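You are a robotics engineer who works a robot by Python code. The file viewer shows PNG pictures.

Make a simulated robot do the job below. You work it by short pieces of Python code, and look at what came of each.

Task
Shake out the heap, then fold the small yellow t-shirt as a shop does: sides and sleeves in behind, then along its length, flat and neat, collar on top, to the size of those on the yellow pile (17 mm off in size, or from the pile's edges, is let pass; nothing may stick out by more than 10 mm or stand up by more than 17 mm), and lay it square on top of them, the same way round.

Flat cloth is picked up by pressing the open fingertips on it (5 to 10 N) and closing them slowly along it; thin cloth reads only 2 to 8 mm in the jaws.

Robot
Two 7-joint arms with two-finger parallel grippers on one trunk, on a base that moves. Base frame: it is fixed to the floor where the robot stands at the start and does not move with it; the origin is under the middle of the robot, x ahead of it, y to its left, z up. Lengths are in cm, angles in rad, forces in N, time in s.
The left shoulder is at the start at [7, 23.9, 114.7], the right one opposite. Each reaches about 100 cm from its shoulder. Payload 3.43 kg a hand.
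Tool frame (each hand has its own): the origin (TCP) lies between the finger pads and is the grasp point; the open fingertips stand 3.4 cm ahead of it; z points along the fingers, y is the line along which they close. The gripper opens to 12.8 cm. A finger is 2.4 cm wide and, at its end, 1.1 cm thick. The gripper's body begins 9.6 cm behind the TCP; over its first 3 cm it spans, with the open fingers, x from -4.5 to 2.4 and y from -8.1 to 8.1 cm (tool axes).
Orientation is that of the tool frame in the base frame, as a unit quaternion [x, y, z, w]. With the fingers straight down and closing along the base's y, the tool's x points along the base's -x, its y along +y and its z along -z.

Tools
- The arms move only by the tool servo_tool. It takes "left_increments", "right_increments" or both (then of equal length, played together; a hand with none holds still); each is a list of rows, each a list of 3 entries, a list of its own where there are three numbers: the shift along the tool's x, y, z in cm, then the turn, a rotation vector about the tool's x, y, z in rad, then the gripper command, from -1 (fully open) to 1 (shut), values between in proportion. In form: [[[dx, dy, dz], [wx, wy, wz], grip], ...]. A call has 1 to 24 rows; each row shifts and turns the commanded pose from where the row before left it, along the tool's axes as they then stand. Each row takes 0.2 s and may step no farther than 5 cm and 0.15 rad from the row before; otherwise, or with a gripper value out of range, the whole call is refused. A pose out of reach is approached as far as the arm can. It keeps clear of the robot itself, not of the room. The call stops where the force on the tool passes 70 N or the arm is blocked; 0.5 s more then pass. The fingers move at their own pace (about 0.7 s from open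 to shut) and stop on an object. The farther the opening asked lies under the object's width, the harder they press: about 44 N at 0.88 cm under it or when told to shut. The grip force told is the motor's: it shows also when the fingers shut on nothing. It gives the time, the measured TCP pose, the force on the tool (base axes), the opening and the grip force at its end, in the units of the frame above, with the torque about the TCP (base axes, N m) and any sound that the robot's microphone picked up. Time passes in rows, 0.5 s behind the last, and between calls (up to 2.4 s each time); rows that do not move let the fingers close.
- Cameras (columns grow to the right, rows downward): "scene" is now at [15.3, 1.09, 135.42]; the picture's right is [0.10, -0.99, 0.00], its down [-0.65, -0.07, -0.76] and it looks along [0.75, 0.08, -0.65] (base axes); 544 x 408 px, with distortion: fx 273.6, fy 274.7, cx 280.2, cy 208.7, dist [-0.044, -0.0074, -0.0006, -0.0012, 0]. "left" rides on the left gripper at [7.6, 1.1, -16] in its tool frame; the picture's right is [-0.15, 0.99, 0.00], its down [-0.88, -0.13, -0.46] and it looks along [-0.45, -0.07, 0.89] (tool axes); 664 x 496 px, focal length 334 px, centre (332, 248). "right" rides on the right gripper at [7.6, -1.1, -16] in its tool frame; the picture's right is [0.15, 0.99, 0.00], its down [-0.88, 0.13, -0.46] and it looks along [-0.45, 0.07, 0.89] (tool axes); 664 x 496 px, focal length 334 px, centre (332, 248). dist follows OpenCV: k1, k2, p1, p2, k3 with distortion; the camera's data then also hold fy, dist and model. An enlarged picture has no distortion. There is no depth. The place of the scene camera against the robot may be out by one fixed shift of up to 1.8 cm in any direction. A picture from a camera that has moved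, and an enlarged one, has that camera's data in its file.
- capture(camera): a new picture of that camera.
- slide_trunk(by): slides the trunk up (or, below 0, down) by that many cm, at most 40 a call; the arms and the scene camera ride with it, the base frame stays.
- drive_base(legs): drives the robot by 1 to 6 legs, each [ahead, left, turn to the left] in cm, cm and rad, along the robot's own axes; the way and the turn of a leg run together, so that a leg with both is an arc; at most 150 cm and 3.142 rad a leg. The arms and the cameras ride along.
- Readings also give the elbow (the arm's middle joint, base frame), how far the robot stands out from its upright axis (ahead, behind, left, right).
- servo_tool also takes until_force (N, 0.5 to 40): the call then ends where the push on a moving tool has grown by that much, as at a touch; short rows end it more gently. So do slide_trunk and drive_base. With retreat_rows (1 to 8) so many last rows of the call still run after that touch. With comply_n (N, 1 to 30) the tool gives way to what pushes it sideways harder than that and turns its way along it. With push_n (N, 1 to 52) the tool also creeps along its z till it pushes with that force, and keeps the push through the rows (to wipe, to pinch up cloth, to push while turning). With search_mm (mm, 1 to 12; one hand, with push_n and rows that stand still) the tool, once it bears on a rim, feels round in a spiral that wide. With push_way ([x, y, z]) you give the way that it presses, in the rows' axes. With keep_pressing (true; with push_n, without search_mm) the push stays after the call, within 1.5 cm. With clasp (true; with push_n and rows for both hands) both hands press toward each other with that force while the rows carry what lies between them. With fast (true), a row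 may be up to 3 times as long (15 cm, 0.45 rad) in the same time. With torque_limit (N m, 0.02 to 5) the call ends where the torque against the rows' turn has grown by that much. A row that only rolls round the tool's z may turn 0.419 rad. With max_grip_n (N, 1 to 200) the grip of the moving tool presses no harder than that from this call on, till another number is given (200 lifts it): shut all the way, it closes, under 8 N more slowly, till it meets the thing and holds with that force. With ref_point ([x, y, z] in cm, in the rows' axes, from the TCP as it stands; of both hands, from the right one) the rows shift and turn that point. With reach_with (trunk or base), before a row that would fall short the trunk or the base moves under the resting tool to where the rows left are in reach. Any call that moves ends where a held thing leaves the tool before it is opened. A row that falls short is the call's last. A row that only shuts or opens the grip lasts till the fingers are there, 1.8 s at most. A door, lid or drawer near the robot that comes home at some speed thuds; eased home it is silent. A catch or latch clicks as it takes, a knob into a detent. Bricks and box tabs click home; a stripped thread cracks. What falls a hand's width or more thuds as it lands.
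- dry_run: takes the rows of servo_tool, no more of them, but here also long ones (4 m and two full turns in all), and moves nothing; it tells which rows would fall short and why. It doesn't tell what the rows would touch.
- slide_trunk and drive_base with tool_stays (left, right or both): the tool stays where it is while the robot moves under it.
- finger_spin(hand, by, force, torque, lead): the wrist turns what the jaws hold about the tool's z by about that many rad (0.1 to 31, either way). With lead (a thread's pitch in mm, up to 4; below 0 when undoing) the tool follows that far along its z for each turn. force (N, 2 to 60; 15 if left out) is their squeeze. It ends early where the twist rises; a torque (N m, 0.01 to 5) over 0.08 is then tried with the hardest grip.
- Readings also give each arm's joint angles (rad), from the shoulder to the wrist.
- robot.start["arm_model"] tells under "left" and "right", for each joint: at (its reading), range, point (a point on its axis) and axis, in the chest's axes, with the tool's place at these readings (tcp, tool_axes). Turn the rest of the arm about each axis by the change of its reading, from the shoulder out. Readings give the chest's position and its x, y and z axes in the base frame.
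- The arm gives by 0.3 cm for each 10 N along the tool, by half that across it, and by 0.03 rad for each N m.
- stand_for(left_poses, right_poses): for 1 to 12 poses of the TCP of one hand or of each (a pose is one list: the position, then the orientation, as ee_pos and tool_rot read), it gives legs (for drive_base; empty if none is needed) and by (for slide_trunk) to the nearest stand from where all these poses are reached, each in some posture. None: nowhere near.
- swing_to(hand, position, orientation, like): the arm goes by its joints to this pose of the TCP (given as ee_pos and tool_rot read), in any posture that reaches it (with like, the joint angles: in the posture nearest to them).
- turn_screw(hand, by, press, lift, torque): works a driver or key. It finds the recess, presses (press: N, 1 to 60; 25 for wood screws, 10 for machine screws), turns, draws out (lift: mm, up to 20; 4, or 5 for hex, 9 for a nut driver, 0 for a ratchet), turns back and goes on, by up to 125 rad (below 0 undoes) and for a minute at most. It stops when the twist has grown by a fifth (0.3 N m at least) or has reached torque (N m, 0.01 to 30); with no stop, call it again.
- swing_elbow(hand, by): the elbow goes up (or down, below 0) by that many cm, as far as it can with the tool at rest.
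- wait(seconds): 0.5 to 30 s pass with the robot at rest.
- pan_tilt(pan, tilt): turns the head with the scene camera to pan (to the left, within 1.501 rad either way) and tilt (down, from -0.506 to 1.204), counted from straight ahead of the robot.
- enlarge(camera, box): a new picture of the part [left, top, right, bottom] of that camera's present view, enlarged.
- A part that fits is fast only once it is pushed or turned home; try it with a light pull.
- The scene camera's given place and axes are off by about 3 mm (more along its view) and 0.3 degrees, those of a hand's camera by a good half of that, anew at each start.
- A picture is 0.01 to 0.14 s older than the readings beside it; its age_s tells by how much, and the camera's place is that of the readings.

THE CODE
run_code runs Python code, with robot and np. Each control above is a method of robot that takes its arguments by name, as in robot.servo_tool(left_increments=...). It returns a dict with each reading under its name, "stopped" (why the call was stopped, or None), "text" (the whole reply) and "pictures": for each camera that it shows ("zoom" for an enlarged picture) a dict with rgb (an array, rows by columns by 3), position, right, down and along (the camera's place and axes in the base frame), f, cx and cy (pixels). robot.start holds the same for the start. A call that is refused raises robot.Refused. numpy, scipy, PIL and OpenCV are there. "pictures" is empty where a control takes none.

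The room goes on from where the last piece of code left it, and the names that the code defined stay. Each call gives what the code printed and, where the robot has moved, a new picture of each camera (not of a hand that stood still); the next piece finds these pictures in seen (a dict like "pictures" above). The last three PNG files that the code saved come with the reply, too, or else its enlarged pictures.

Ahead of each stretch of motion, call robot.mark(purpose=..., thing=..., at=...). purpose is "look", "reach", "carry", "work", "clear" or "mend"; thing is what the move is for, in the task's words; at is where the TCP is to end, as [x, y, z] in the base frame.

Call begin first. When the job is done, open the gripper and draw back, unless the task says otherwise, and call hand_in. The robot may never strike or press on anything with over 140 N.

Request:
begin()

```text
The code runs in /workdir/runs/start0.
clock: 0.0
left_ee_pos: [54.71, 29.84, 108.67]
left_tool_rot: [0.0, 1.0, 0.0, -0.001]
left_ft_force: [0.0, 0.0, 0.0]
left_wrist_torque: [0.0, 0.0, 0.0]
left_finger_gap: 12.8
left_grasp_force: 0.0
left_joint angles: [2.04, 0.906, -1.721, 1.885, -1.23, 1.691, -2.164]
left_elbow: [33.1, 55.7, 127.4]
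right_ee_pos: [49.82, -15.75, 108.73]
right_tool_rot: [0.001, 1.0, 0.0, -0.001]
right_ft_force: [0.0, 0.0, 0.0]
right_wrist_torque: [0.0, 0.0, 0.0]
right_finger_gap: 12.8
right_grasp_force: 0.1
right_joint angles: [1.934, 0.67, -1.524, 2.026, -1.196, 1.684, -1.754]
right_elbow: [40.2, -48.0, 127.5]
trunk travel left (down, up): [-62.7, 31.3]
robot x, y, heading: [-0.34, 0.01, 0.001]
stands out: [60.0, 30.0, 63.0, 55.0]
chest position: [0.45, 0.06, 114.67]
chest axes: [[1.0, 0.0, -0.0039], [0.0, 1.0, -0.0005], [0.0039, 0.0005, 1.0]]
head pan, tilt: [0.105, 0.709]
at 0 s; pictures: scene, right, left
```

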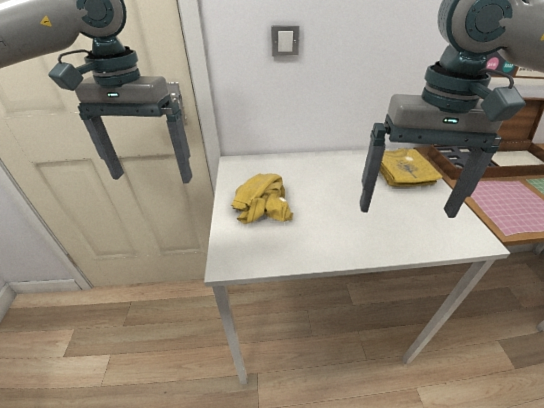

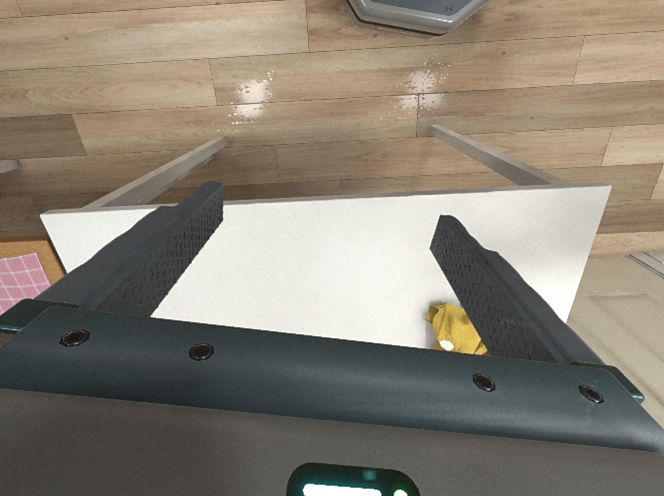

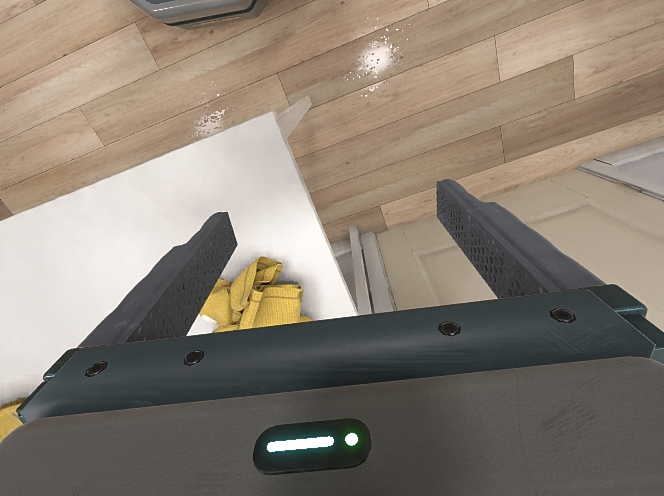

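```python
import numpy as np, json
print(robot.start.keys())
for k,v in robot.start['pictures'].items():
    print(k,{a:(b if a!='rgb' else b.shape) for a,b in v.items()})
print(robot.start['arm_model'])
r=robot.enlarge(camera='scene',box=[210,150,320,240])
r=robot.enlarge(camera='scene',box=[350,125,470,215])
```

```text
dict_keys(['stopped', 'text', 'clock', 'left_ee_pos', 'left_tool_rot', 'left_ft_force', 'left_wrist_torque', 'left_finger_gap', 'left_grasp_force', 'left_joint angles', 'left_elbow', 'right_ee_pos', 'right_tool_rot', 'right_ft_force', 'right_wrist_torque', 'right_finger_gap', 'right_grasp_force', 'right_joint angles', 'right_elbow', 'trunk travel left (down, up)', 'robot x, y, heading', 'stands out', 'chest position', 'chest axes', 'head pan, tilt', 'pictures', 'arm_model'])
scene {'position': array([ 15.3 ,   1.09, 135.42]), 'right': array([ 1.045e-01, -9.945e-01,  1.000e-04]), 'down': array([-0.6506, -0.0684, -0.7563]), 'along': array([ 0.7522,  0.079 , -0.6542]), 'f': 273.6, 'cx': 280.2, 'cy': 208.7, 'fy': 274.7, 'dist': array([-0.044 , -0.0074, -0.0006, -0.0012,  0.    ]), 'model': 'radial', 'age_s': 0.04, 'rgb': (408, 544, 3)}
right {'position': array([ 42.36, -16.79, 124.68]), 'right': array([-1.473e-01,  9.891e-01, -7.000e-04]), 'down': array([0.8812, 0.1316, 0.4541]), 'along': array([ 0.4492,  0.0663, -0.891 ]), 'f': 333.6, 'cx': 332.0, 'cy': 248.0, 'age_s': 0.036, 'rgb': (496, 664, 3)}
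left {'position': array([ 47.2 ,  30.95, 124.67]), 'right': array([ 0.1442,  0.9896, -0.0017]), 'down': array([ 0.8818, -0.1277,  0.4541]), 'along': array([ 0.4491, -0.0669, -0.891 ]), 'f': 333.6, 'cx': 332.0, 'cy': 248.0, 'age_s': 0.03, 'rgb': (496, 664, 3)}
{'left': {'at': [2.03994, 0.90583, -1.72142, 1.88408, -1.23098, 1.69087, -2.16421], 'range': [[-1.15192, 2.96706], [-0.40143, 2.56563], [-2.56563, 2.56563], [0.03491, 2.51327], [-2.86234, 2.86234], [-2.00713, 2.00713], [-3.00197, 3.00197]], 'point': [[6.55, 16.27, 0.07], [6.55, 23.89, 0.07], [13.61, 34.0, 3.69], [32.56, 55.6, 12.85], [41.01, 48.57, 15.27], [53.7, 29.73, 18.09], [53.74, 29.73, 12.59]], 'axis': [[0.0, -1.0, -0.0005], [-0.4556, -0.0004, 0.8902], [-0.5493, -0.7868, -0.2815], [0.3453, 0.0931, -0.9339], [-0.5546, 0.823, -0.123], [0.8289, 0.5594, 0.0053], [-0.0063, -0.0002, 1.0]], 'slides': [False, False, False, False, False, False, False], 'tcp': [53.85, 29.74, -5.51], 'tool_axes': [[-1.0, -0.0003, -0.0063], [-0.0003, 1.0, 0.0002], [0.0063, 0.0002, -1.0]]}, 'right': {'at': [1.934, 0.66968, -1.52385, 2.0272, -1.19573, 1.68494, -1.75475], 'range': [[-1.15192, 2.96706], [-0.40143, 2.56563], [-2.56563, 2.56563], [0.03491, 2.51327], [-2.86234, 2.86234], [-2.00713, 2.00713], [-3.00197, 3.00197]], 'point': [[6.55, -16.38, 0.05], [6.55, -24.0, 0.05], [15.95, -31.98, 3.66], [39.73, -48.04, 12.97], [44.64, -38.22, 15.42], [48.81, -15.86, 18.06], [48.85, -15.86, 12.56]], 'axis': [[0.0, -1.0, -0.0005], [0.359, 0.0004, -0.9333], [0.7318, -0.6209, 0.2812], [-0.3858, -0.0372, 0.9218], [0.1819, 0.9765, 0.1155], [-0.9829, 0.1839, -0.0065], [0.0067, 0.0005, -1.0]], 'slides': [False, False, False, False, False, False, False], 'tcp': [48.97, -15.85, -5.54], 'tool_axes': [[-1.0, 0.001, -0.0067], [0.0009, 1.0, 0.0005], [0.0067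, 0.0005, -1.0]]}}
at 0 s; pictures: 002_zoom.png, 003_zoom.png
```

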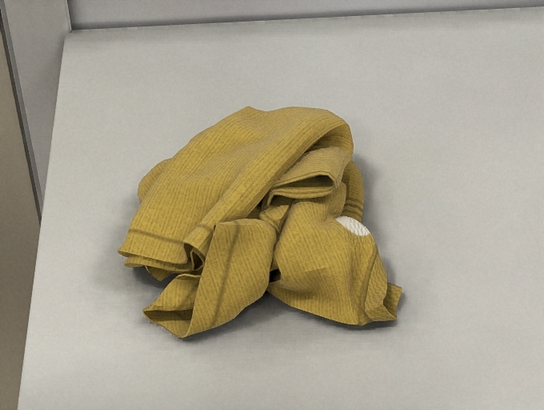

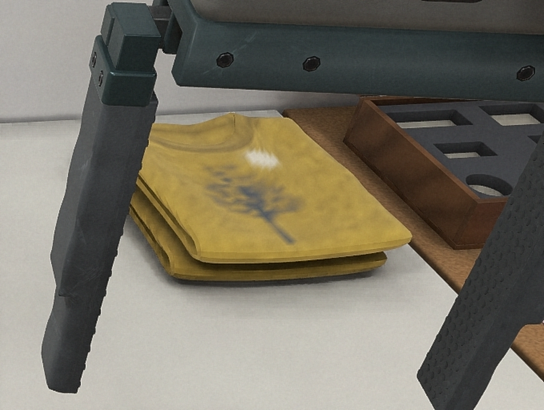

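```python
import cv2
from PIL import Image
from scipy.spatial.transform import Rotation as Rot
def ray(c,u,v):
    fy=c.get('fy',c['f'])
    if c.get('dist') is not None and np.any(c['dist']):
        K=np.array([[c['f'],0,c['cx']],[0,fy,c['cy']],[0,0,1]])
        x,y=cv2.undistortPoints(np.array([[[u,v]]],float),K,np.array(c['dist']))[0,0]
    else:
        x=(u-c['cx'])/c['f'];y=(v-c['cy'])/fy
    d=x*np.array(c['right'])+y*np.array(c['down'])+np.array(c['along'])
    return np.array(c['position'],float),d/np.linalg.norm(d)
def onz(c,u,v,z):
    p,d=ray(c,u,v); return p+d*(z-p[2])/d[2]
def proj(c,P):
    P=np.atleast_2d(np.array(P,float))-c['position']
    X=np.stack([P@c['right'],P@c['down'],P@c['along']],1)
    x=X[:,0]/X[:,2];y=X[:,1]/X[:,2]
    if c.get('dist') is not None:
        k1,k2,p1,p2,k3=c['dist'];r2=x*x+y*y
        s=1+k1*r2+k2*r2**2+k3*r2**3
        x,y=x*s+2*p1*x*y+p2*(r2+2*x*x),y*s+p1*(r2+2*y*y)+2*p2*x*y
    return np.stack([c['f']*x+c['cx'],c.get('fy',c['f'])*y+c['cy']],1)
def tri(*obs):
    A=np.zeros((3,3));b=np.zeros(3);rs=[]
    for c,u,v in obs:
        p,d=ray(c,u,v);M=np.eye(3)-np.outer(d,d);A+=M;b+=M@p;rs.append((p,M))
    X=np.linalg.solve(A,b)
    return X,[round(float(np.linalg.norm(M@(X-p))),2) for p,M in rs]
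S0=robot.start['pictures']
print(tri((S0['scene'],205,282),(S0['left'],274,112),(S0['right'],611,186)))
print(tri((S0['left'],274,112),(S0['right'],611,186)))
print(tri((S0['scene'],509,254),(S0['right'],41,214)))
import os;print(os.listdir('.'))
print(r['pictures'].keys(),{a:(b if a!='rgb' else b.shape) for a,b in r['pictures']['zoom'].items()})
```

```text
(array([50.0289441 , 22.88450019, 80.28845025]), [0.55, 0.39, 0.3])
(array([49.8549176 , 23.16136561, 79.8119995 ]), [0.04, 0.04])
(array([ 63.94188399, -52.41904813,  83.25367517]), [0.15, 0.15])
['now.json', '.link', '.new', '.mark', '.shown', 'printed.txt', 'pics']
dict_keys(['zoom']) {'position': array([ 15.3 ,   1.09, 135.42]), 'right': array([ 1.045e-01, -9.945e-01,  1.000e-04]), 'down': array([-0.6506, -0.0684, -0.7563]), 'along': array([ 0.7522,  0.079 , -0.6542]), 'f': 1181.4, 'cx': -302.7, 'cy': 376.3, 'age_s': 0.04, 'rgb': (410, 544, 3)}
at 0 s; pictures: none, as the robot has not moved
```

```python
for z in (79,80,81):
    print(z,[onz(S0['scene'],*p,z).round(1) for p in [(205,282),(509,254),(220,156),(412,149)]], onz(S0['right'],41,214,z).round(1), onz(S0['right'],611,186,z).round(1),onz(S0['left'],274,112,z).round(1))
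def topview(c,z,x0,x1,y0,y1,s=10):
    # up = +x, left = +y
    H=int((x1-x0)*s);W=int((y1-y0)*s)
    xs=x1-(np.arange(H)+.5)/s; ys=y1-(np.arange(W)+.5)/s
    X,Y=np.meshgrid(xs,ys,indexing='ij')
    uv=proj(c,np.stack([X.ravel(),Y.ravel(),np.full(X.size,z)],1)).astype(np.float32)
    im=cv2.remap(np.ascontiguousarray(c['rgb']),uv[:,0].reshape(H,W),uv[:,1].reshape(H,W),cv2.INTER_CUBIC)
    return im
def grid(im,x0,x1,y0,y1,s=10,step=5):
    im=im.copy()
    ov=im.copy()
    for x in np.arange(np.ceil(x0/step)*step,x1,step):
        r_=int((x1-x)*s);cv2.line(ov,(0,r_),(im.shape[1],r_),(0,0,255),1)
    for y in np.arange(np.ceil(y0/step)*step,y1,step):
        c_=int((y1-y)*s);cv2.line(ov,(c_,0),(c_,im.shape[0]),(0,0,255),1)
    im=cv2.addWeighted(im,.75,ov,.25,0)
    for x in np.arange(np.ceil(x0/step)*step,x1,step):
        cv2.putText(im,'%g'%x,(2,int((x1-x)*s)-2),0,.4,(255,0,0),1)
    for y in np.arange(np.ceil(y0/step)*step,y1,step):
        cv2.putText(im,'%g'%y,(int((y1-y)*s)+2,12),0,.4,(255,0,0),1)
    return im
def save(im,name): Image.fromarray(im).save(name)
def TV(c,z,x0,x1,y0,y1,s=10,name='tv.png',step=5):
    im=grid(topview(c,z,x0,x1,y0,y1,s),x0,x1,y0,y1,s,step);save(im,name);return im
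TV(S0['scene'],80,40,125,-70,35,8);
```

```text
79 [array([51.4, 23.2, 79. ]), array([ 67.9, -56.6,  79. ]), array([110. ,  35.6,  79. ]), array([124.8, -44.3,  79. ])] [ 66.2 -56.3  79. ] [50.  23.9 79. ] [49.9 23.  79. ]
80 [array([50.8, 22.8, 80. ]), array([ 66.9, -55.5,  80. ]), array([108.4,  35. ,  80. ]), array([122.9, -43.5,  80. ])] [ 65.6 -55.4  80. ] [49.8 23.  80. ] [49.9 23.2 80. ]
81 [array([50.1, 22.4, 81. ]), array([ 66. , -54.5,  81. ]), array([106.7,  34.4,  81. ]), array([121. , -42.7,  81. ])] [ 65.1 -54.6  81. ] [49.6 22.1 81. ] [49.8 23.4 81. ]
at 0 s; pictures: tv.png
```

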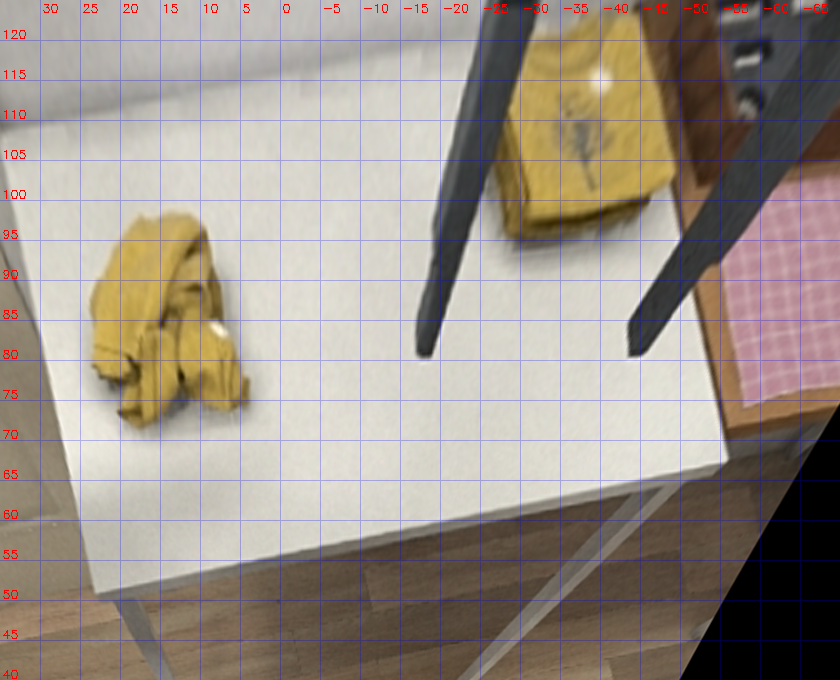

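```python
z1=robot.enlarge(camera='scene',box=[225,168,301,228])['pictures']['zoom']
z2=robot.enlarge(camera='left',box=[180,240,330,345])['pictures']['zoom']
z3=robot.enlarge(camera='right',box=[405,285,515,365])['pictures']['zoom']
```

```text
at 0 s; pictures: 004_zoom.png, 005_zoom.png, 006_zoom.png
```

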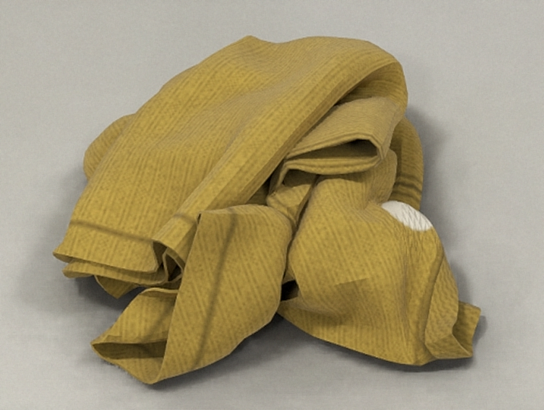

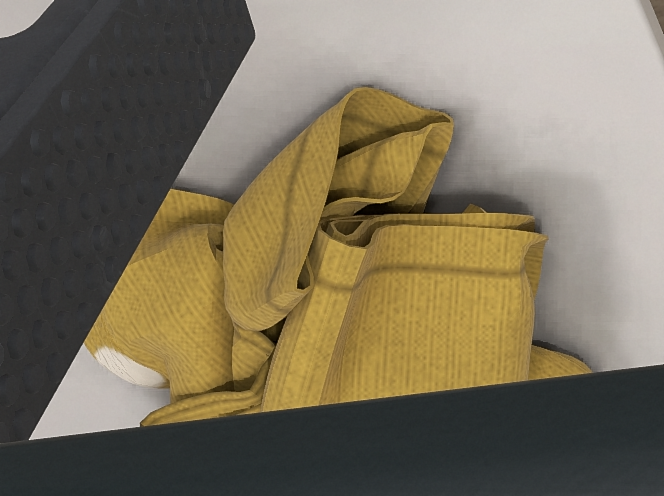

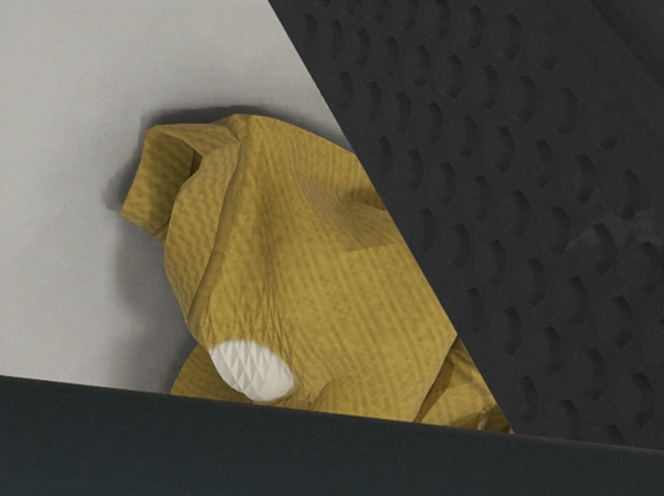

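```python
TH=0.198
M=np.array([57.85,-16.1,0]);A=np.array([np.cos(TH),np.sin(TH),0]);L=np.array([-np.sin(TH),np.cos(TH),0]);Z=np.array([0,0,1.])
def W(a,l,z): return M+a*A+l*L+z*Z
def Tb(P): 
    P=np.array(P,float)-M; return np.stack([P@A,P@L,P[...,2]],-1)
last=dict(robot.start)
def upd(r):
    for k,v in r.items():
        if k!='pictures': last[k]=v
    return r
def drive_to(a,l,th=None,**kw):
    x,y,h=last['robot x, y, heading']; th=TH if th is None else th
    d=W(a,l,0)[:2]-[x,y]; t=th-h; m=h+t/2
    v=np.array([d[0]*np.cos(m)+d[1]*np.sin(m),-d[0]*np.sin(m)+d[1]*np.cos(m)])
    return upd(robot.drive_base(legs=[[float(v[0]),float(v[1]),float(t)]],**kw))
robot.mark(purpose='reach',thing='heap (small yellow t-shirt)',at=[float(x) for x in W(28,35,124)])
r=drive_to(-27,5);print(r['text'])
r=upd(robot.slide_trunk(by=16))
r=upd(robot.pan_tilt(pan=0,tilt=1.0));print(r['text'])
print(Tb([*last['robot x, y, heading'][:2],0]))
```

```text
clock: 2.8
left_ee_pos: [78.66, 23.16, 108.6]
left_tool_rot: [-0.098, 0.995, 0.0, -0.002]
left_ft_force: [-0.2, -0.2, 0.0]
left_wrist_torque: [0.03, -0.04, 0.0]
left_finger_gap: 12.8
left_grasp_force: 0.0
left_joint angles: [2.039, 0.906, -1.721, 1.883, -1.23, 1.691, -2.166]
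left_elbow: [52.4, 44.3, 127.3]
right_ee_pos: [82.66, -22.51, 108.68]
right_tool_rot: [-0.097, 0.995, -0.001, -0.002]
right_ft_force: [-0.2, -0.1, 0.7]
right_wrist_torque: [0.02, -0.01, 0.0]
right_finger_gap: 12.8
right_grasp_force: 0.2
right_joint angles: [1.934, 0.668, -1.524, 2.026, -1.196, 1.686, -1.756]
right_elbow: [79.4, -55.9, 127.5]
trunk travel left (down, up): [-62.7, 31.3]
robot x, y, heading: [30.75, -16.69, 0.196]
stands out: [60.0, 30.0, 63.0, 55.0]
chest position: [31.16, -16.57, 114.67]
chest axes: [[0.9811, 0.1934, -0.0045], [-0.1934, 0.9811, -0.0002], [0.0043, 0.001, 1.0]]
head pan, tilt: [0.105, 0.709]
clock: 6.5
left_ee_pos: [78.61, 23.15, 124.62]
left_tool_rot: [-0.098, 0.995, -0.001, -0.001]
left_ft_force: [-0.5, -0.1, -0.6]
left_wrist_torque: [0.04, -0.09, 0.0]
left_finger_gap: 12.8
left_grasp_force: 0.1
left_joint angles: [2.037, 0.906, -1.721, 1.885, -1.232, 1.689, -2.162]
left_elbow: [52.4, 44.3, 143.4]
right_ee_pos: [82.62, -22.46, 124.73]
right_tool_rot: [-0.097, 0.995, -0.001, -0.001]
right_ft_force: [0.0, 0.2, 0.0]
right_wrist_torque: [-0.04, 0.0, -0.01]
right_finger_gap: 12.8
right_grasp_force: 0.1
right_joint angles: [1.934, 0.668, -1.524, 2.028, -1.196, 1.684, -1.754]
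right_elbow: [79.4, -55.9, 143.5]
trunk travel left (down, up): [-78.7, 15.3]
robot x, y, heading: [30.75, -16.69, 0.196]
stands out: [60.0, 30.0, 63.0, 55.0]
chest position: [31.16, -16.53, 130.72]
chest axes: [[0.9811, 0.1935, -0.0039], [-0.1935, 0.9811, -0.0005], [0.0038, 0.0012, 1.0]]
head pan, tilt: [0.0, 1.0]
[-26.6865772    4.75233597   0.        ]
at 6 s; pictures: scene, right, left
```

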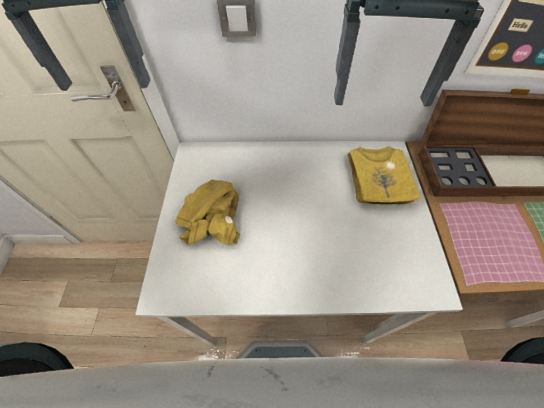

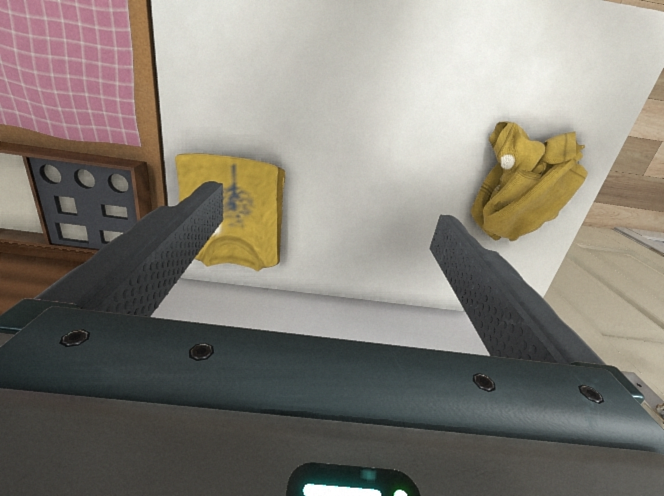

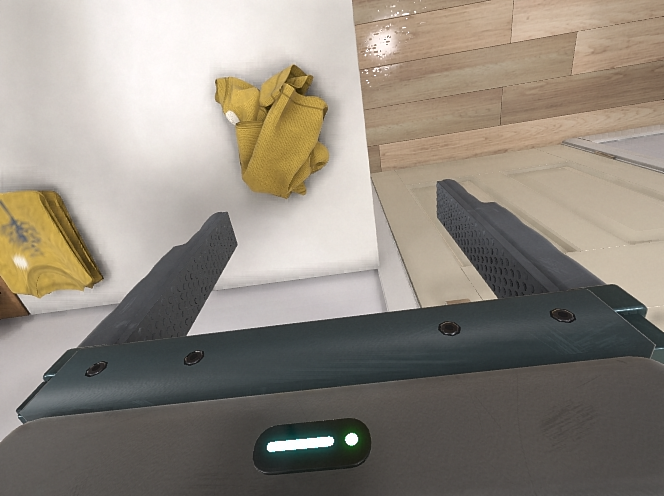

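```python
S1=dict(seen)
def zoom(cam,box): return robot.enlarge(camera=cam,box=[int(b) for b in box])['pictures']['zoom']
pS=zoom('scene',[335,137,431,209]); pR=zoom('right',[140,135,330,277]); pL=zoom('left',[0,180,160,300])
```

```text
at 6 s; pictures: 011_zoom.png, 012_zoom.png, 013_zoom.png
```

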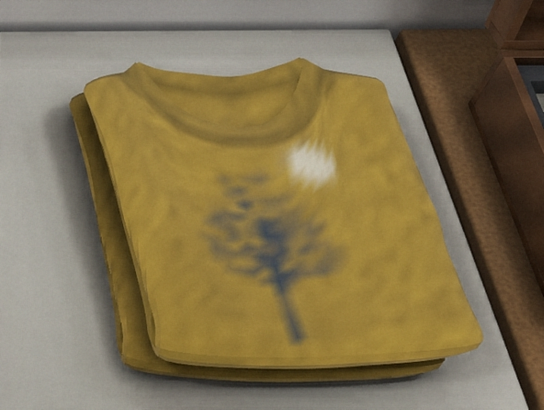

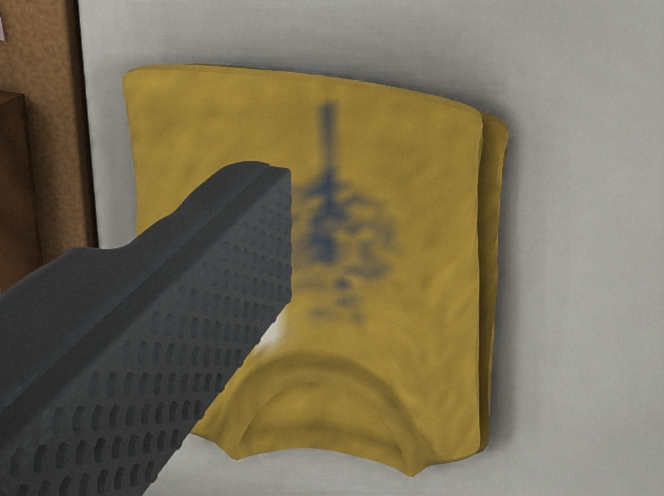

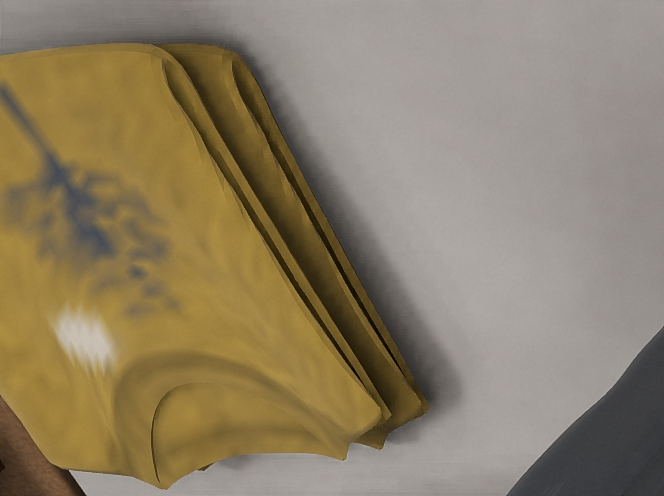

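```python
hS=zoom('scene',[160,175,260,250]); hR=zoom('right',[445,112,625,247]); hL=zoom('left',[175,55,375,205])
```

```text
at 6 s; pictures: 014_zoom.png, 015_zoom.png, 016_zoom.png
```

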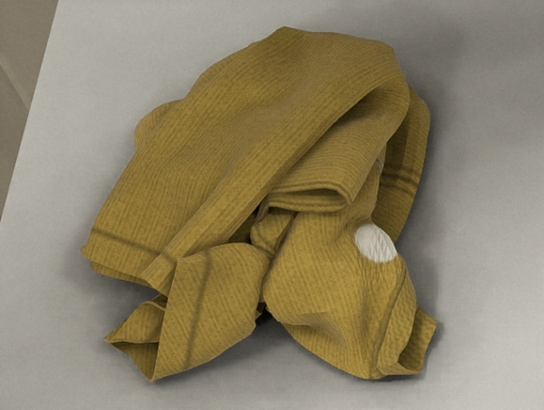

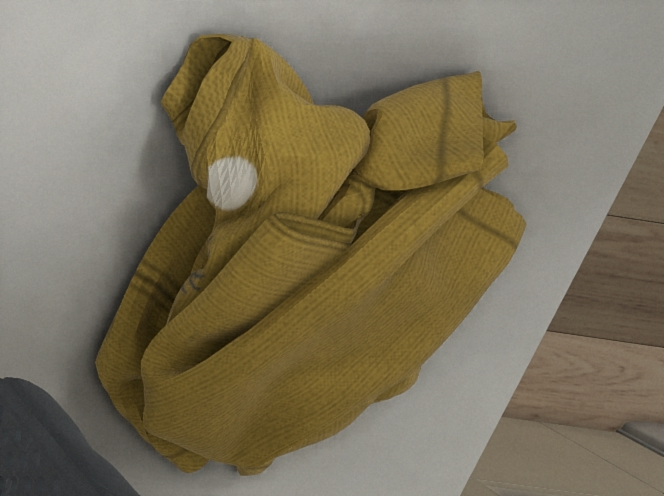

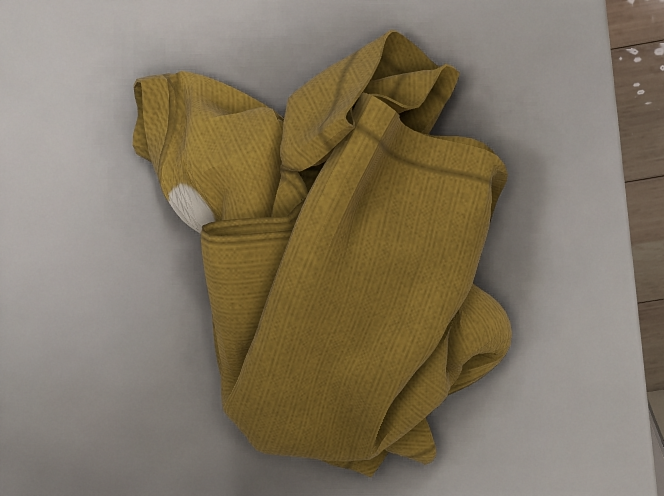

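```python
np.set_printoptions(precision=2,suppress=True,linewidth=150)
pts={'colL':((pS,137,63),(pR,413,476),(pL,345,460)),
'colR':((pS,302,58),(pR,236,460),(pL,166,488)),
'tree':((pS,297,341),(pR,327,103),(pL,0,85)),
'logo':((hS,376,242),(hR,231,183),(hL,187,205)),
'tubeA':((hS,153,381),(hR,479,71),(hL,391,31)),
'tubeB':((hS,105,339),(hR,515,122),(hL,457,68)),
'slv':((hS,264,203),(hR,355,241),(hL,295,222)),
}
Am=np.zeros((3,3));bm=np.zeros(3)
for k,o in pts.items():
    X,e=tri(*o[1:]);X3,e3=tri(*o)
    p,d=ray(*o[0]);Mm=np.eye(3)-np.outer(d,d)
    print(k,Tb(X),e,Tb(X3),e3,'scene miss',Mm@(X-p))
    if k not in('logo','slv'):Am+=Mm;bm+=Mm@(X-p)
print('shift',np.linalg.solve(Am,bm))
for n,p in [('fl',(136,315)),('fr',(463,309)),('bl',(179,143)),('br',(405,141))]: print(n,Tb(onz(S1['scene'],*p,80)))
print(Tb(onz(S1['left'],378,268,80)),Tb(onz(S1['right'],664,12,80)),Tb(onz(S1['right'],152,0,80)),Tb(onz(S1['right'],163,200,80)))
```

```text
colL [ 52.26 -22.    82.47] [0.01, 0.01] [ 52.16 -21.81  83.13] [0.54, 0.27, 0.37] scene miss [-0.64 -0.04 -0.68]
colR [ 52.71 -32.2   82.28] [0.07, 0.07] [ 52.57 -31.87  83.05] [0.58, 0.25, 0.44] scene miss [-0.7  -0.1  -0.73]
tree [ 31.19 -27.12  82.82] [0.05, 0.05] [ 31.24 -26.7   83.8 ] [0.6, 0.39, 0.44] scene miss [-0.95 -0.17 -0.68]
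logo [23.65 18.8  84.09] [0.04, 0.04] [23.78 18.67 84.61] [0.41, 0.2, 0.34] scene miss [-0.7   0.07 -0.35]
tubeA [17.65 29.67 81.31] [0.09, 0.09] [17.75 29.56 81.64] [0.22, 0.23, 0.13] scene miss [-0.43 -0.   -0.16]
tubeB [19.59 32.48 81.22] [0.13, 0.13] [19.76 32.28 81.87] [0.4, 0.4, 0.23] scene miss [-0.76 -0.08 -0.35]
slv [25.01 24.17 86.17] [0.06, 0.06] [25.09 24.04 86.5 ] [0.29, 0.11, 0.26] scene miss [-0.48  0.1  -0.22]
shift [-0.67 -0.03 -0.6 ]
fl [ 0.15 39.75 80.  ]
fr [  0.93 -40.8   80.  ]
bl [58.22 40.38 80.  ]
br [ 59.13 -40.45  80.  ]
[57.12 39.74 80.  ] [-0.39 35.79 80.  ] [  9.17 -40.09  80.  ] [ 40.62 -41.05  80.  ]
at 6 s; pictures: none, as the robot has not moved
```

```python
SH=np.array([-0.67,-0.03,-0.6])
def fix(c):
    c=dict(c)
    if not c.get('fixed'):
        c['position']=np.array(c['position'])+SH;c['fixed']=True
    return c
def zoom(cam,box):
    c=robot.enlarge(camera=cam,box=[int(b) for b in box])['pictures']['zoom']
    return fix(c) if cam=='scene' else c
pS=fix(pS);hS=fix(hS);z1=fix(z1);S1['scene']=fix(S1['scene'])
def topview(c,z,a0,a1,l0,l1,s=10):
    H=int((a1-a0)*s);Wd=int((l1-l0)*s)
    xs=a1-(np.arange(H)+.5)/s; ys=l1-(np.arange(Wd)+.5)/s
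    X,Y=np.meshgrid(xs,ys,indexing='ij')
    P=M+X.reshape(-1,1)*A+Y.reshape(-1,1)*L+z*Z
    uv=proj(c,P).astype(np.float32)
    return cv2.remap(np.ascontiguousarray(c['rgb']),uv[:,0].reshape(H,Wd),uv[:,1].reshape(H,Wd),cv2.INTER_CUBIC)
ims=[TV(c,82.6,25,58,-42,-14,20,step=2) for c in (pS,pR)]
save(np.hstack(ims),'tv.png')
for n,o in {'nl':((pS,158,357),(pR,481,113),(pL,160,52)),'nr':((pS,483,340),(pR,123,73)),'fl':((pS,85,88),(pR,478,452),(pL,380,415)),'nl2':((pS,123,366),(pR,508,125),(pL,232,52)),'fl2':((pS,70,102),(pR,488,448),(pL,428,408))}.items():
    X,e=tri(*o);print(n,Tb(X),e)
print(tri((S1['scene'],179,143),(S1['left'],378,268)))
```

```text
nl [ 30.78 -19.63  82.48] [0.03, 0.16, 0.16]
nr [ 30.91 -36.48  83.74] [0.12, 0.12]
fl [ 49.65 -18.32  83.15] [0.05, 0.07, 0.02]
nl2 [ 31.7  -18.46  80.31] [0.02, 0.09, 0.11]
fl2 [ 50.85 -18.06  80.65] [0.07, 0.05, 0.02]
(array([105.57,  34.1 ,  80.47]), [0.2, 0.2])
at 6 s; pictures: tv.png
```

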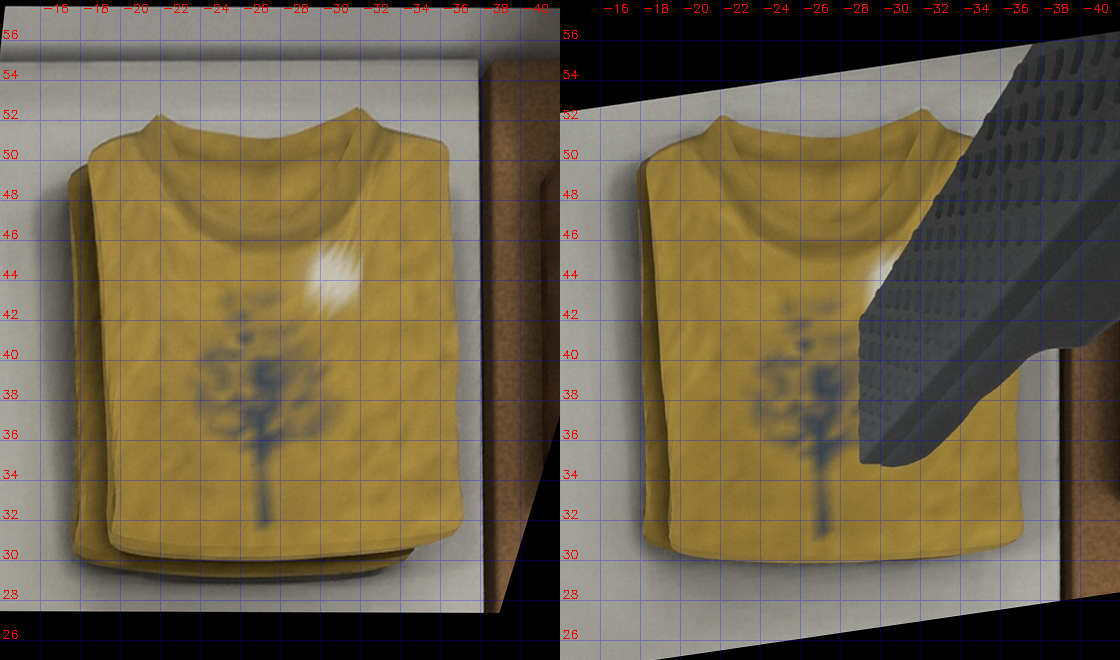

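```python
a1=zoom('scene',[196,205,252,247]); a2=zoom('right',[480,115,570,182]); a3=zoom('left',[205,58,315,140])
```

```text
at 6 s; pictures: 017_zoom.png, 018_zoom.png, 019_zoom.png
```

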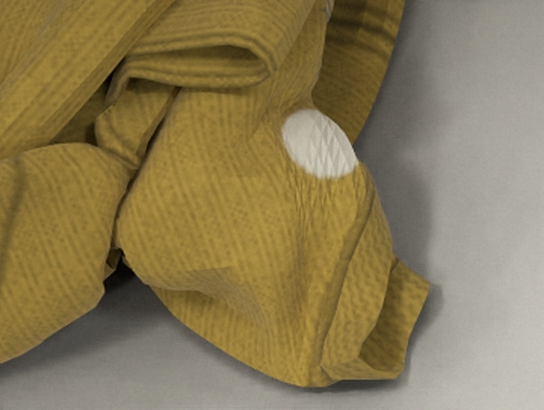

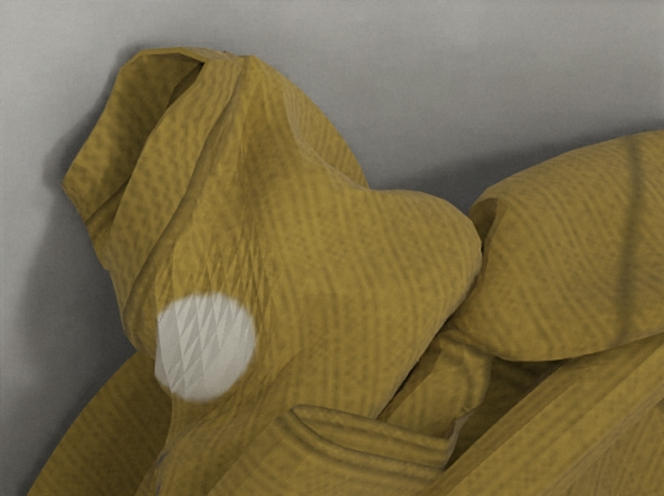

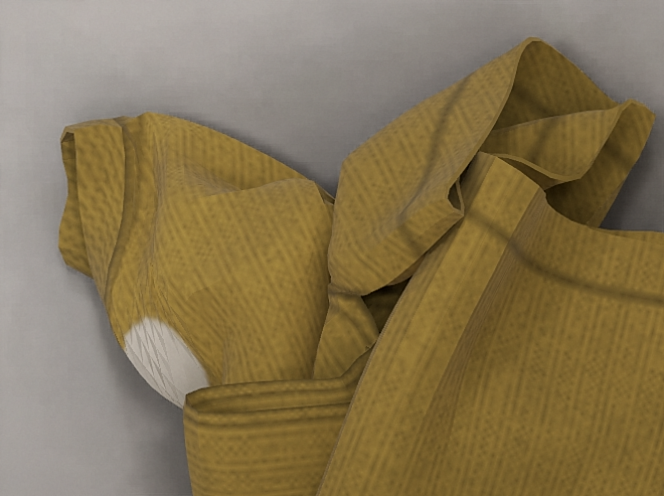

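```python
for n,o in {'junction':((a1,315,387),(a2,248,55),(a3,152,113)),'colback':((a1,431,285),(a2,63,185),(a3,60,250)),'bump':((a1,150,278),(a2,440,195),(a3,310,182)),'cuffend':((a1,118,160),(a2,490,200),(a3,345,160))}.items():
    X,e=tri(*o);print(n,Tb(X),e)
for p in [(315,387),(260,372),(200,335),(160,295),(130,268)]: print(Tb(onz(a1,*p,80.5)))
for p in [(152,113),(200,123),(250,145),(300,173),(335,200)]: print(Tb(onz(a3,*p,80.5)))
save(np.hstack([TV(c,81,10,42,8,40,16,step=2) for c in (hS,hL)]),'tv.png')
```

```text
junction [17.8  19.14 80.27] [0.3, 0.23, 0.14]
colback [20.88 15.88 80.61] [0.16, 0.23, 0.12]
bump [20.   23.44 82.67] [0.18, 0.2, 0.16]
cuffend [20.41 23.98 85.46] [1.55, 1.13, 1.2]
[17.63 18.79 80.5 ]
[18.1  20.38 80.5 ]
[19.26 22.21 80.5 ]
[20.53 23.51 80.5 ]
[21.4  24.48 80.5 ]
[17.91 19.3  80.5 ]
[18.33 20.5  80.5 ]
[19.03 21.68 80.5 ]
[19.89 22.83 80.5 ]
[20.67 23.6  80.5 ]
at 6 s; pictures: tv.png
```

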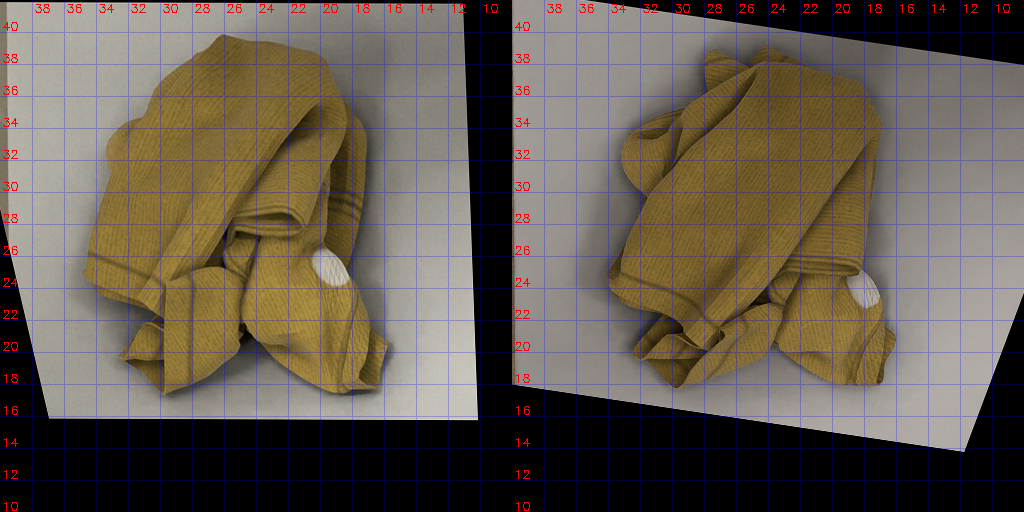

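```python
RT=Rot.from_euler('z',TH)
R0=Rot.from_quat([0,1,0,0])
def ori(psi,ta=0,tl=0):
    """fingers down, yaw psi (deg); then fingers tipped toward +a by ta and toward +l by tl (deg)"""
    return RT*Rot.from_rotvec(np.radians([tl,-ta,0]))*Rot.from_euler('z',np.radians(psi))*R0
def G(op): return float(np.clip(1-op/6.4,-1,1))
grip={'left':-1.,'right':-1.}
def pose(h): return np.array(last[h+'_ee_pos'],float),Rot.from_quat(last[h+'_tool_rot'])
TIP=3.4
def tcp(tip,R): return W(*tip)-TIP*R.apply([0,0,1])
def tipof(h):
    p,R=pose(h);return Tb(p+TIP*R.apply([0,0,1]))
def plan(wp,v=4.0,w=0.14):
    """wp: {hand:[(tip_table,R,grip),...]}, equal lengths -> rows"""
    hs=list(wp);cur={h:(*pose(h),grip[h]) for h in hs};rows={h:[] for h in hs}
    for i in range(len(wp[hs[0]])):
        n=1;tg={}
        for h in hs:
            e=wp[h][i]
            p,R,g=cur[h]
            if e is None: tg[h]=(p,R,g);continue
            R1=R if e[1] is None else e[1];g1=g if e[2] is None else e[2]
            p1=p if e[0] is None else tcp(e[0],R1)
            tg[h]=(p1,R1,g1)
            n=max(n,int(np.ceil(np.linalg.norm(p1-p)/v-1e-6)),int(np.ceil((R.inv()*R1).magnitude()/w-1e-6)),e[3] if len(e)>3 else 1)
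        for h in hs:
            p,R,g=cur[h];p1,R1,g1=tg[h];rv=(R.inv()*R1).as_rotvec();Rk=R
            for k in range(n):
                d=Rk.inv().apply((p1-p)/n)
                rows[h].append([[float(x) for x in d],[float(x) for x in rv/n],float(g+(g1-g)*(k+1)/n)])
                Rk=Rk*Rot.from_rotvec(rv/n)
            cur[h]=tg[h]
    return rows
def status(r=None):
    if r is not None and r.get('stopped'): print('STOPPED',r['stopped'])
    for h in('left','right'):
        print(h,'tip',tipof(h),'F',last[h+'_ft_force'],'gap',last[h+'_finger_gap'],last[h+'_grasp_force'],'j',last[h+'_joint angles'])
    if r is not None:
        known=('clock','left_','right_','trunk travel','robot x','stands out','chest','head pan')
        for ln in r['text'].split('\n'):
            if not ln.startswith(known): print('  >',ln)
def play(rows,**kw):
    hs=list(rows);n=len(rows[hs[0]]);r=None
    nc=int(np.ceil(n/24));sz=int(np.ceil(n/nc))
    for i in range(0,n,sz):
        r=upd(robot.servo_tool(**{h+'_increments':rows[h][i:i+sz] for h in hs},**kw))
        for h in hs: grip[h]=rows[h][i:i+sz][-1][2]
        if r['stopped']: break
    return r
def go(v=4.0,w=0.14,left=None,right=None,quiet=False,**kw):
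    wp={h:x for h,x in(('left',left),('right',right)) if x is not None}
    r=play(plan(wp,v,w),**kw)
    if not quiet or r['stopped']: status(r)
    return r
def dry(left=None,right=None,v=12,w=0.45):
    wp={h:x for h,x in(('left',left),('right',right)) if x is not None}
    rows=plan(wp,v,w)
    r=robot.dry_run(**{h+'_increments':rows[h] for h in rows});print(len(list(rows.values())[0]),'rows:',r['text'])
    return r
def mark(p,thing,t): robot.mark(purpose=p,thing=thing,at=[float(x) for x in W(t[0],t[1],t[2]+TIP)])
status()
g1=np.array([19.9,22.7])+0.9*np.array([0.8,-0.6])
dry(right=[((g1[0],g1[1]-2,96),ori(53),G(4.6)),((*g1,80),None,None)])
dry(right=[((g1[0],g1[1]-2,96),ori(-127),G(4.6)),((*g1,80),None,None)])
print(Tb(last['left_elbow']),Tb(last['right_elbow']))
```

```text
left tip [ 28.07  34.39 121.22] F [-0.5, -0.1, -0.6] gap 12.8 0.1 j [2.037, 0.906, -1.721, 1.885, -1.232, 1.689, -2.162]
right tip [ 23.03 -11.11 121.33] F [0.0, 0.2, 0.0] gap 12.8 0.1 j [1.934, 0.668, -1.524, 2.028, -1.196, 1.684, -1.754]
6 rows: every row is in reach
7 rows: every row is in reach
[  6.54  60.29 143.4 ] [ 13.3  -43.26 143.5 ]
at 6 s; pictures: scene
```

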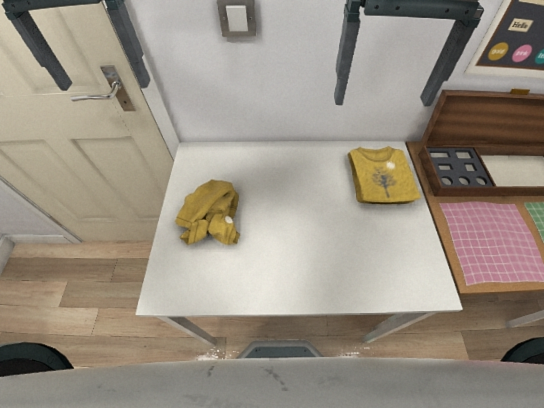

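```python
mark('reach','shoulder of the yellow t-shirt in the heap',(*g1,80))
r=go(right=[((g1[0],g1[1]-3,97),ori(53),G(4.8)),((*g1,89),None,None)],v=4.5)
```

```text
left tip [ 28.07  34.49 121.21] F [-0.3, -0.4, -0.2] gap 12.8 0.0 j [2.037, 0.904, -1.717, 1.885, -1.23, 1.693, -2.161]
right tip [20.58 22.21 89.08] F [0.1, -0.3, 0.5] gap 4.81 0.1 j [1.422, -0.119, -1.798, 1.569, -1.726, 1.36, -2.347]
  > right joints allow a turn about the tool's z of: [5.585, -0.524]
at 10 s; pictures: scene, right
```

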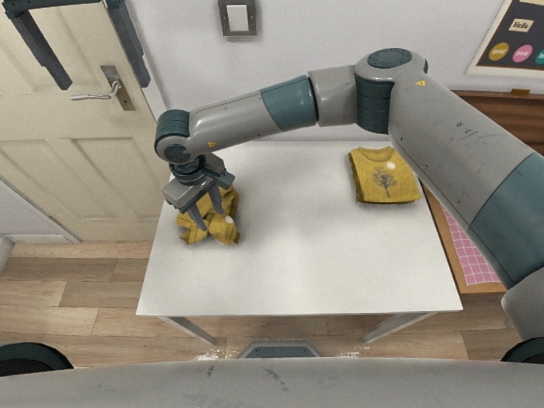

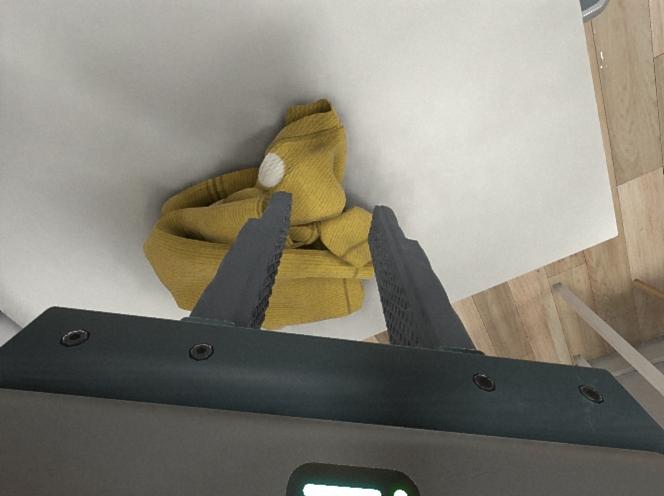

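```python
def foot(c,tip,R,op,im=None,col=(255,0,0)):
    im=np.ascontiguousarray(c['rgb']).copy() if im is None else im
    for s in(-1,1):
        P=[W(*tip)+R.apply([x,s*(op/2+y),0]) for x,y in((-1.2,0),(1.2,0),(1.2,1.1),(-1.2,1.1))]
        cv2.polylines(im,[proj(c,P).round().astype(np.int32)],True,col,1)
    return im
c=zoom('right',[220,80,420,230])
im=foot(c,(*g1,80),ori(53),4.8);im=foot(c,(*g1,83),ori(53),4.8,im,(0,0,255));save(im,'o.png')
```

```text
at 10 s; pictures: o.png
```

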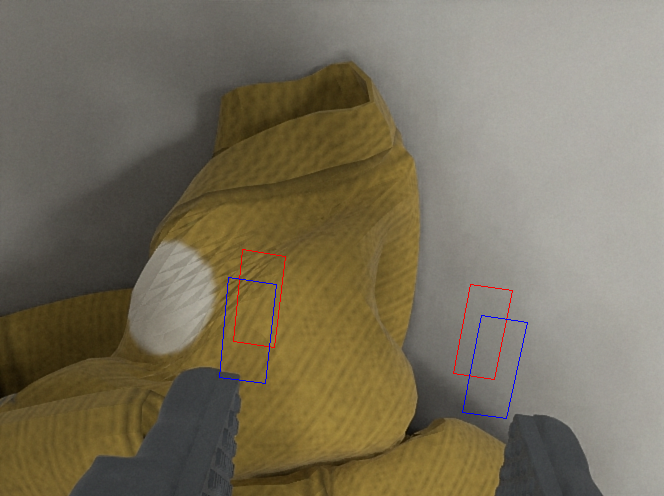

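```python
g1=g1+0.5*np.array([0.6,0.8])
r=go(right=[((*g1,83),None,None)],v=3,quiet=True)
r=go(right=[((*g1,79),None,None)],v=0.4,until_force=6)
```

```text
STOPPED stopped in row 7 (right hand): the force on the tool changed by as much as was asked; the commanded pose now lies on the row's line, as far along as the tool got
left tip [ 28.12  34.52 121.17] F [0.1, 0.0, -0.4] gap 12.8 0.0 j [2.037, 0.904, -1.717, 1.883, -1.23, 1.693, -2.161]
right tip [20.94 22.51 81.09] F [-0.4, -0.8, 3.0] gap 4.81 0.1 j [1.309, -0.15, -1.885, 1.447, -1.81, 1.272, -2.396]
  > right joints allow a turn about the tool's z of: [5.934, -0.524]
  > stopped in row 7 (right hand): the force on the tool changed by as much as was asked; the commanded pose now lies on the row's line, as far along as the tool got
at 13 s; pictures: scene, right
```

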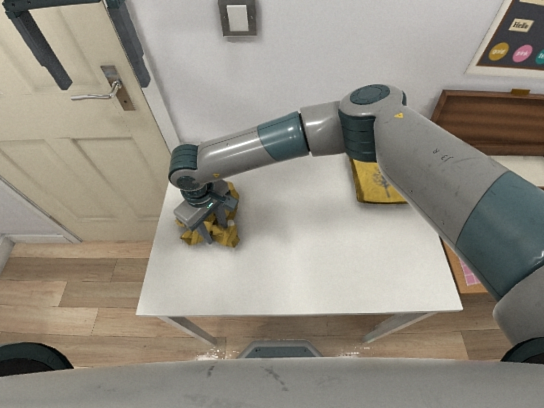

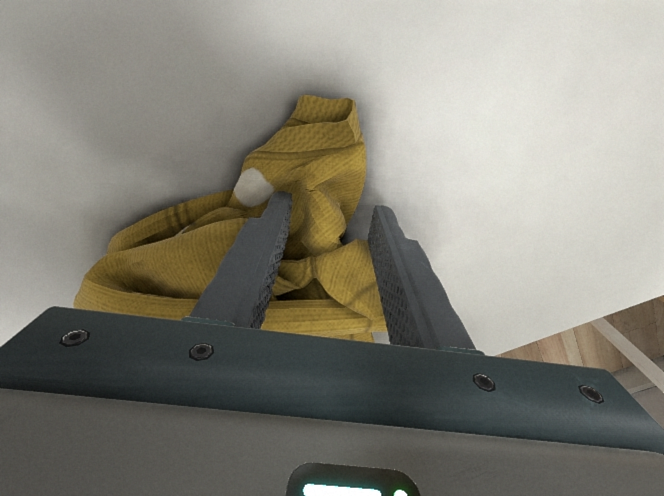

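```python
def pinch(hs,f=7,n0=4,n=8,**kw):
    rows={h:[[[0,0,0],[0,0,0],grip[h]]]*n0+[[[0,0,0],[0,0,0],float(grip[h]+(1-grip[h])*(k+1)/n)] for k in range(n)]+[[[0,0,0],[0,0,0],1.]] for h in hs}
    r=play(rows,push_n=f,**kw);status(r);return r
r=pinch(['right'],7)
c=zoom('right',[220,80,440,300])
```

```text
left tip [ 28.04  34.48 121.24] F [0.1, 0.2, 0.0] gap 12.8 0.0 j [2.037, 0.904, -1.717, 1.885, -1.23, 1.693, -2.161]
right tip [20.99 22.5  80.98] F [1.3, -0.4, 6.5] gap 0.67 7.0 j [1.307, -0.152, -1.888, 1.443, -1.815, 1.272, -2.391]
  > right joints allow a turn about the tool's z of: [5.934, -0.524]
at 22 s; pictures: scene, right, 030_zoom.png
```

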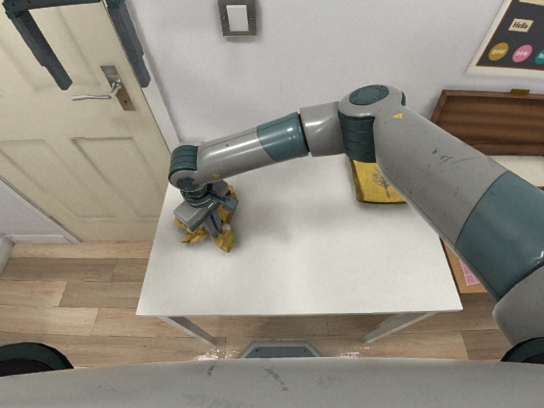

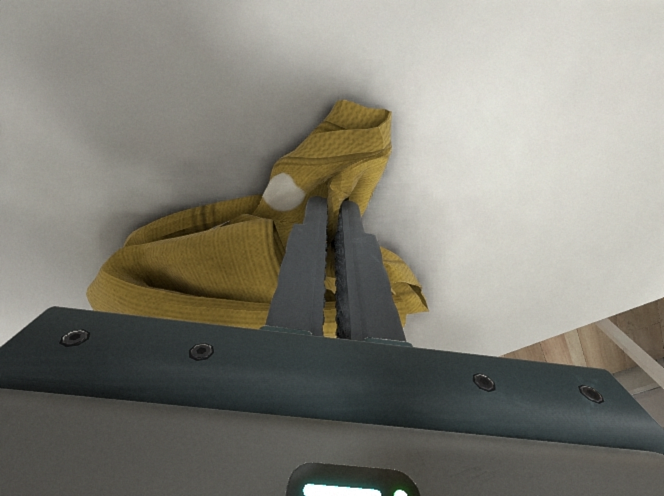

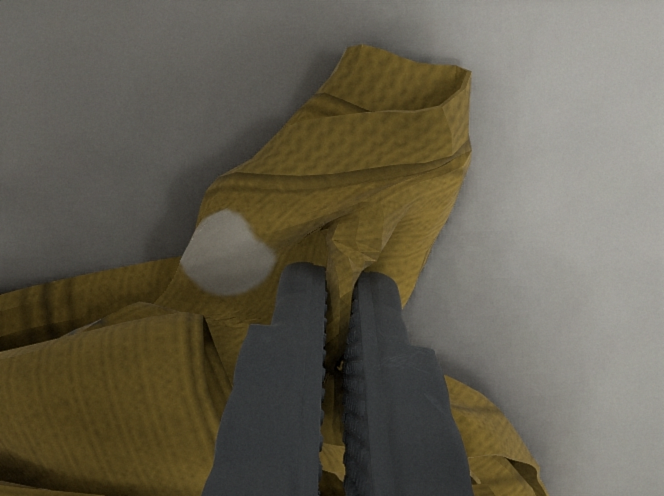

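```python
mark('work','shake out the yellow t-shirt',(22,-6,134))
wp=[((21,19,91),ori(45),1,3),((21,7,108),ori(-10),1),((22,-6,134),ori(-90),1)]
dry(right=wp)
r=go(right=wp,v=4)
r=upd(robot.pan_tilt(pan=0,tilt=0.75))
```

```text
10 rows: every row is in reach
left tip [ 28.08  34.45 121.21] F [0.0, 0.0, -0.1] gap 12.8 0.1 j [2.037, 0.906, -1.717, 1.885, -1.232, 1.693, -2.162]
right tip [ 22.38  -6.04 133.81] F [-0.3, 0.2, -1.2] gap 0.4 43.9 j [2.147, 0.513, -1.497, 1.798, -0.986, 1.782, -0.208]
  > right joints allow a turn about the tool's z of: [3.84, -2.793]
at 28 s; pictures: scene, right
```

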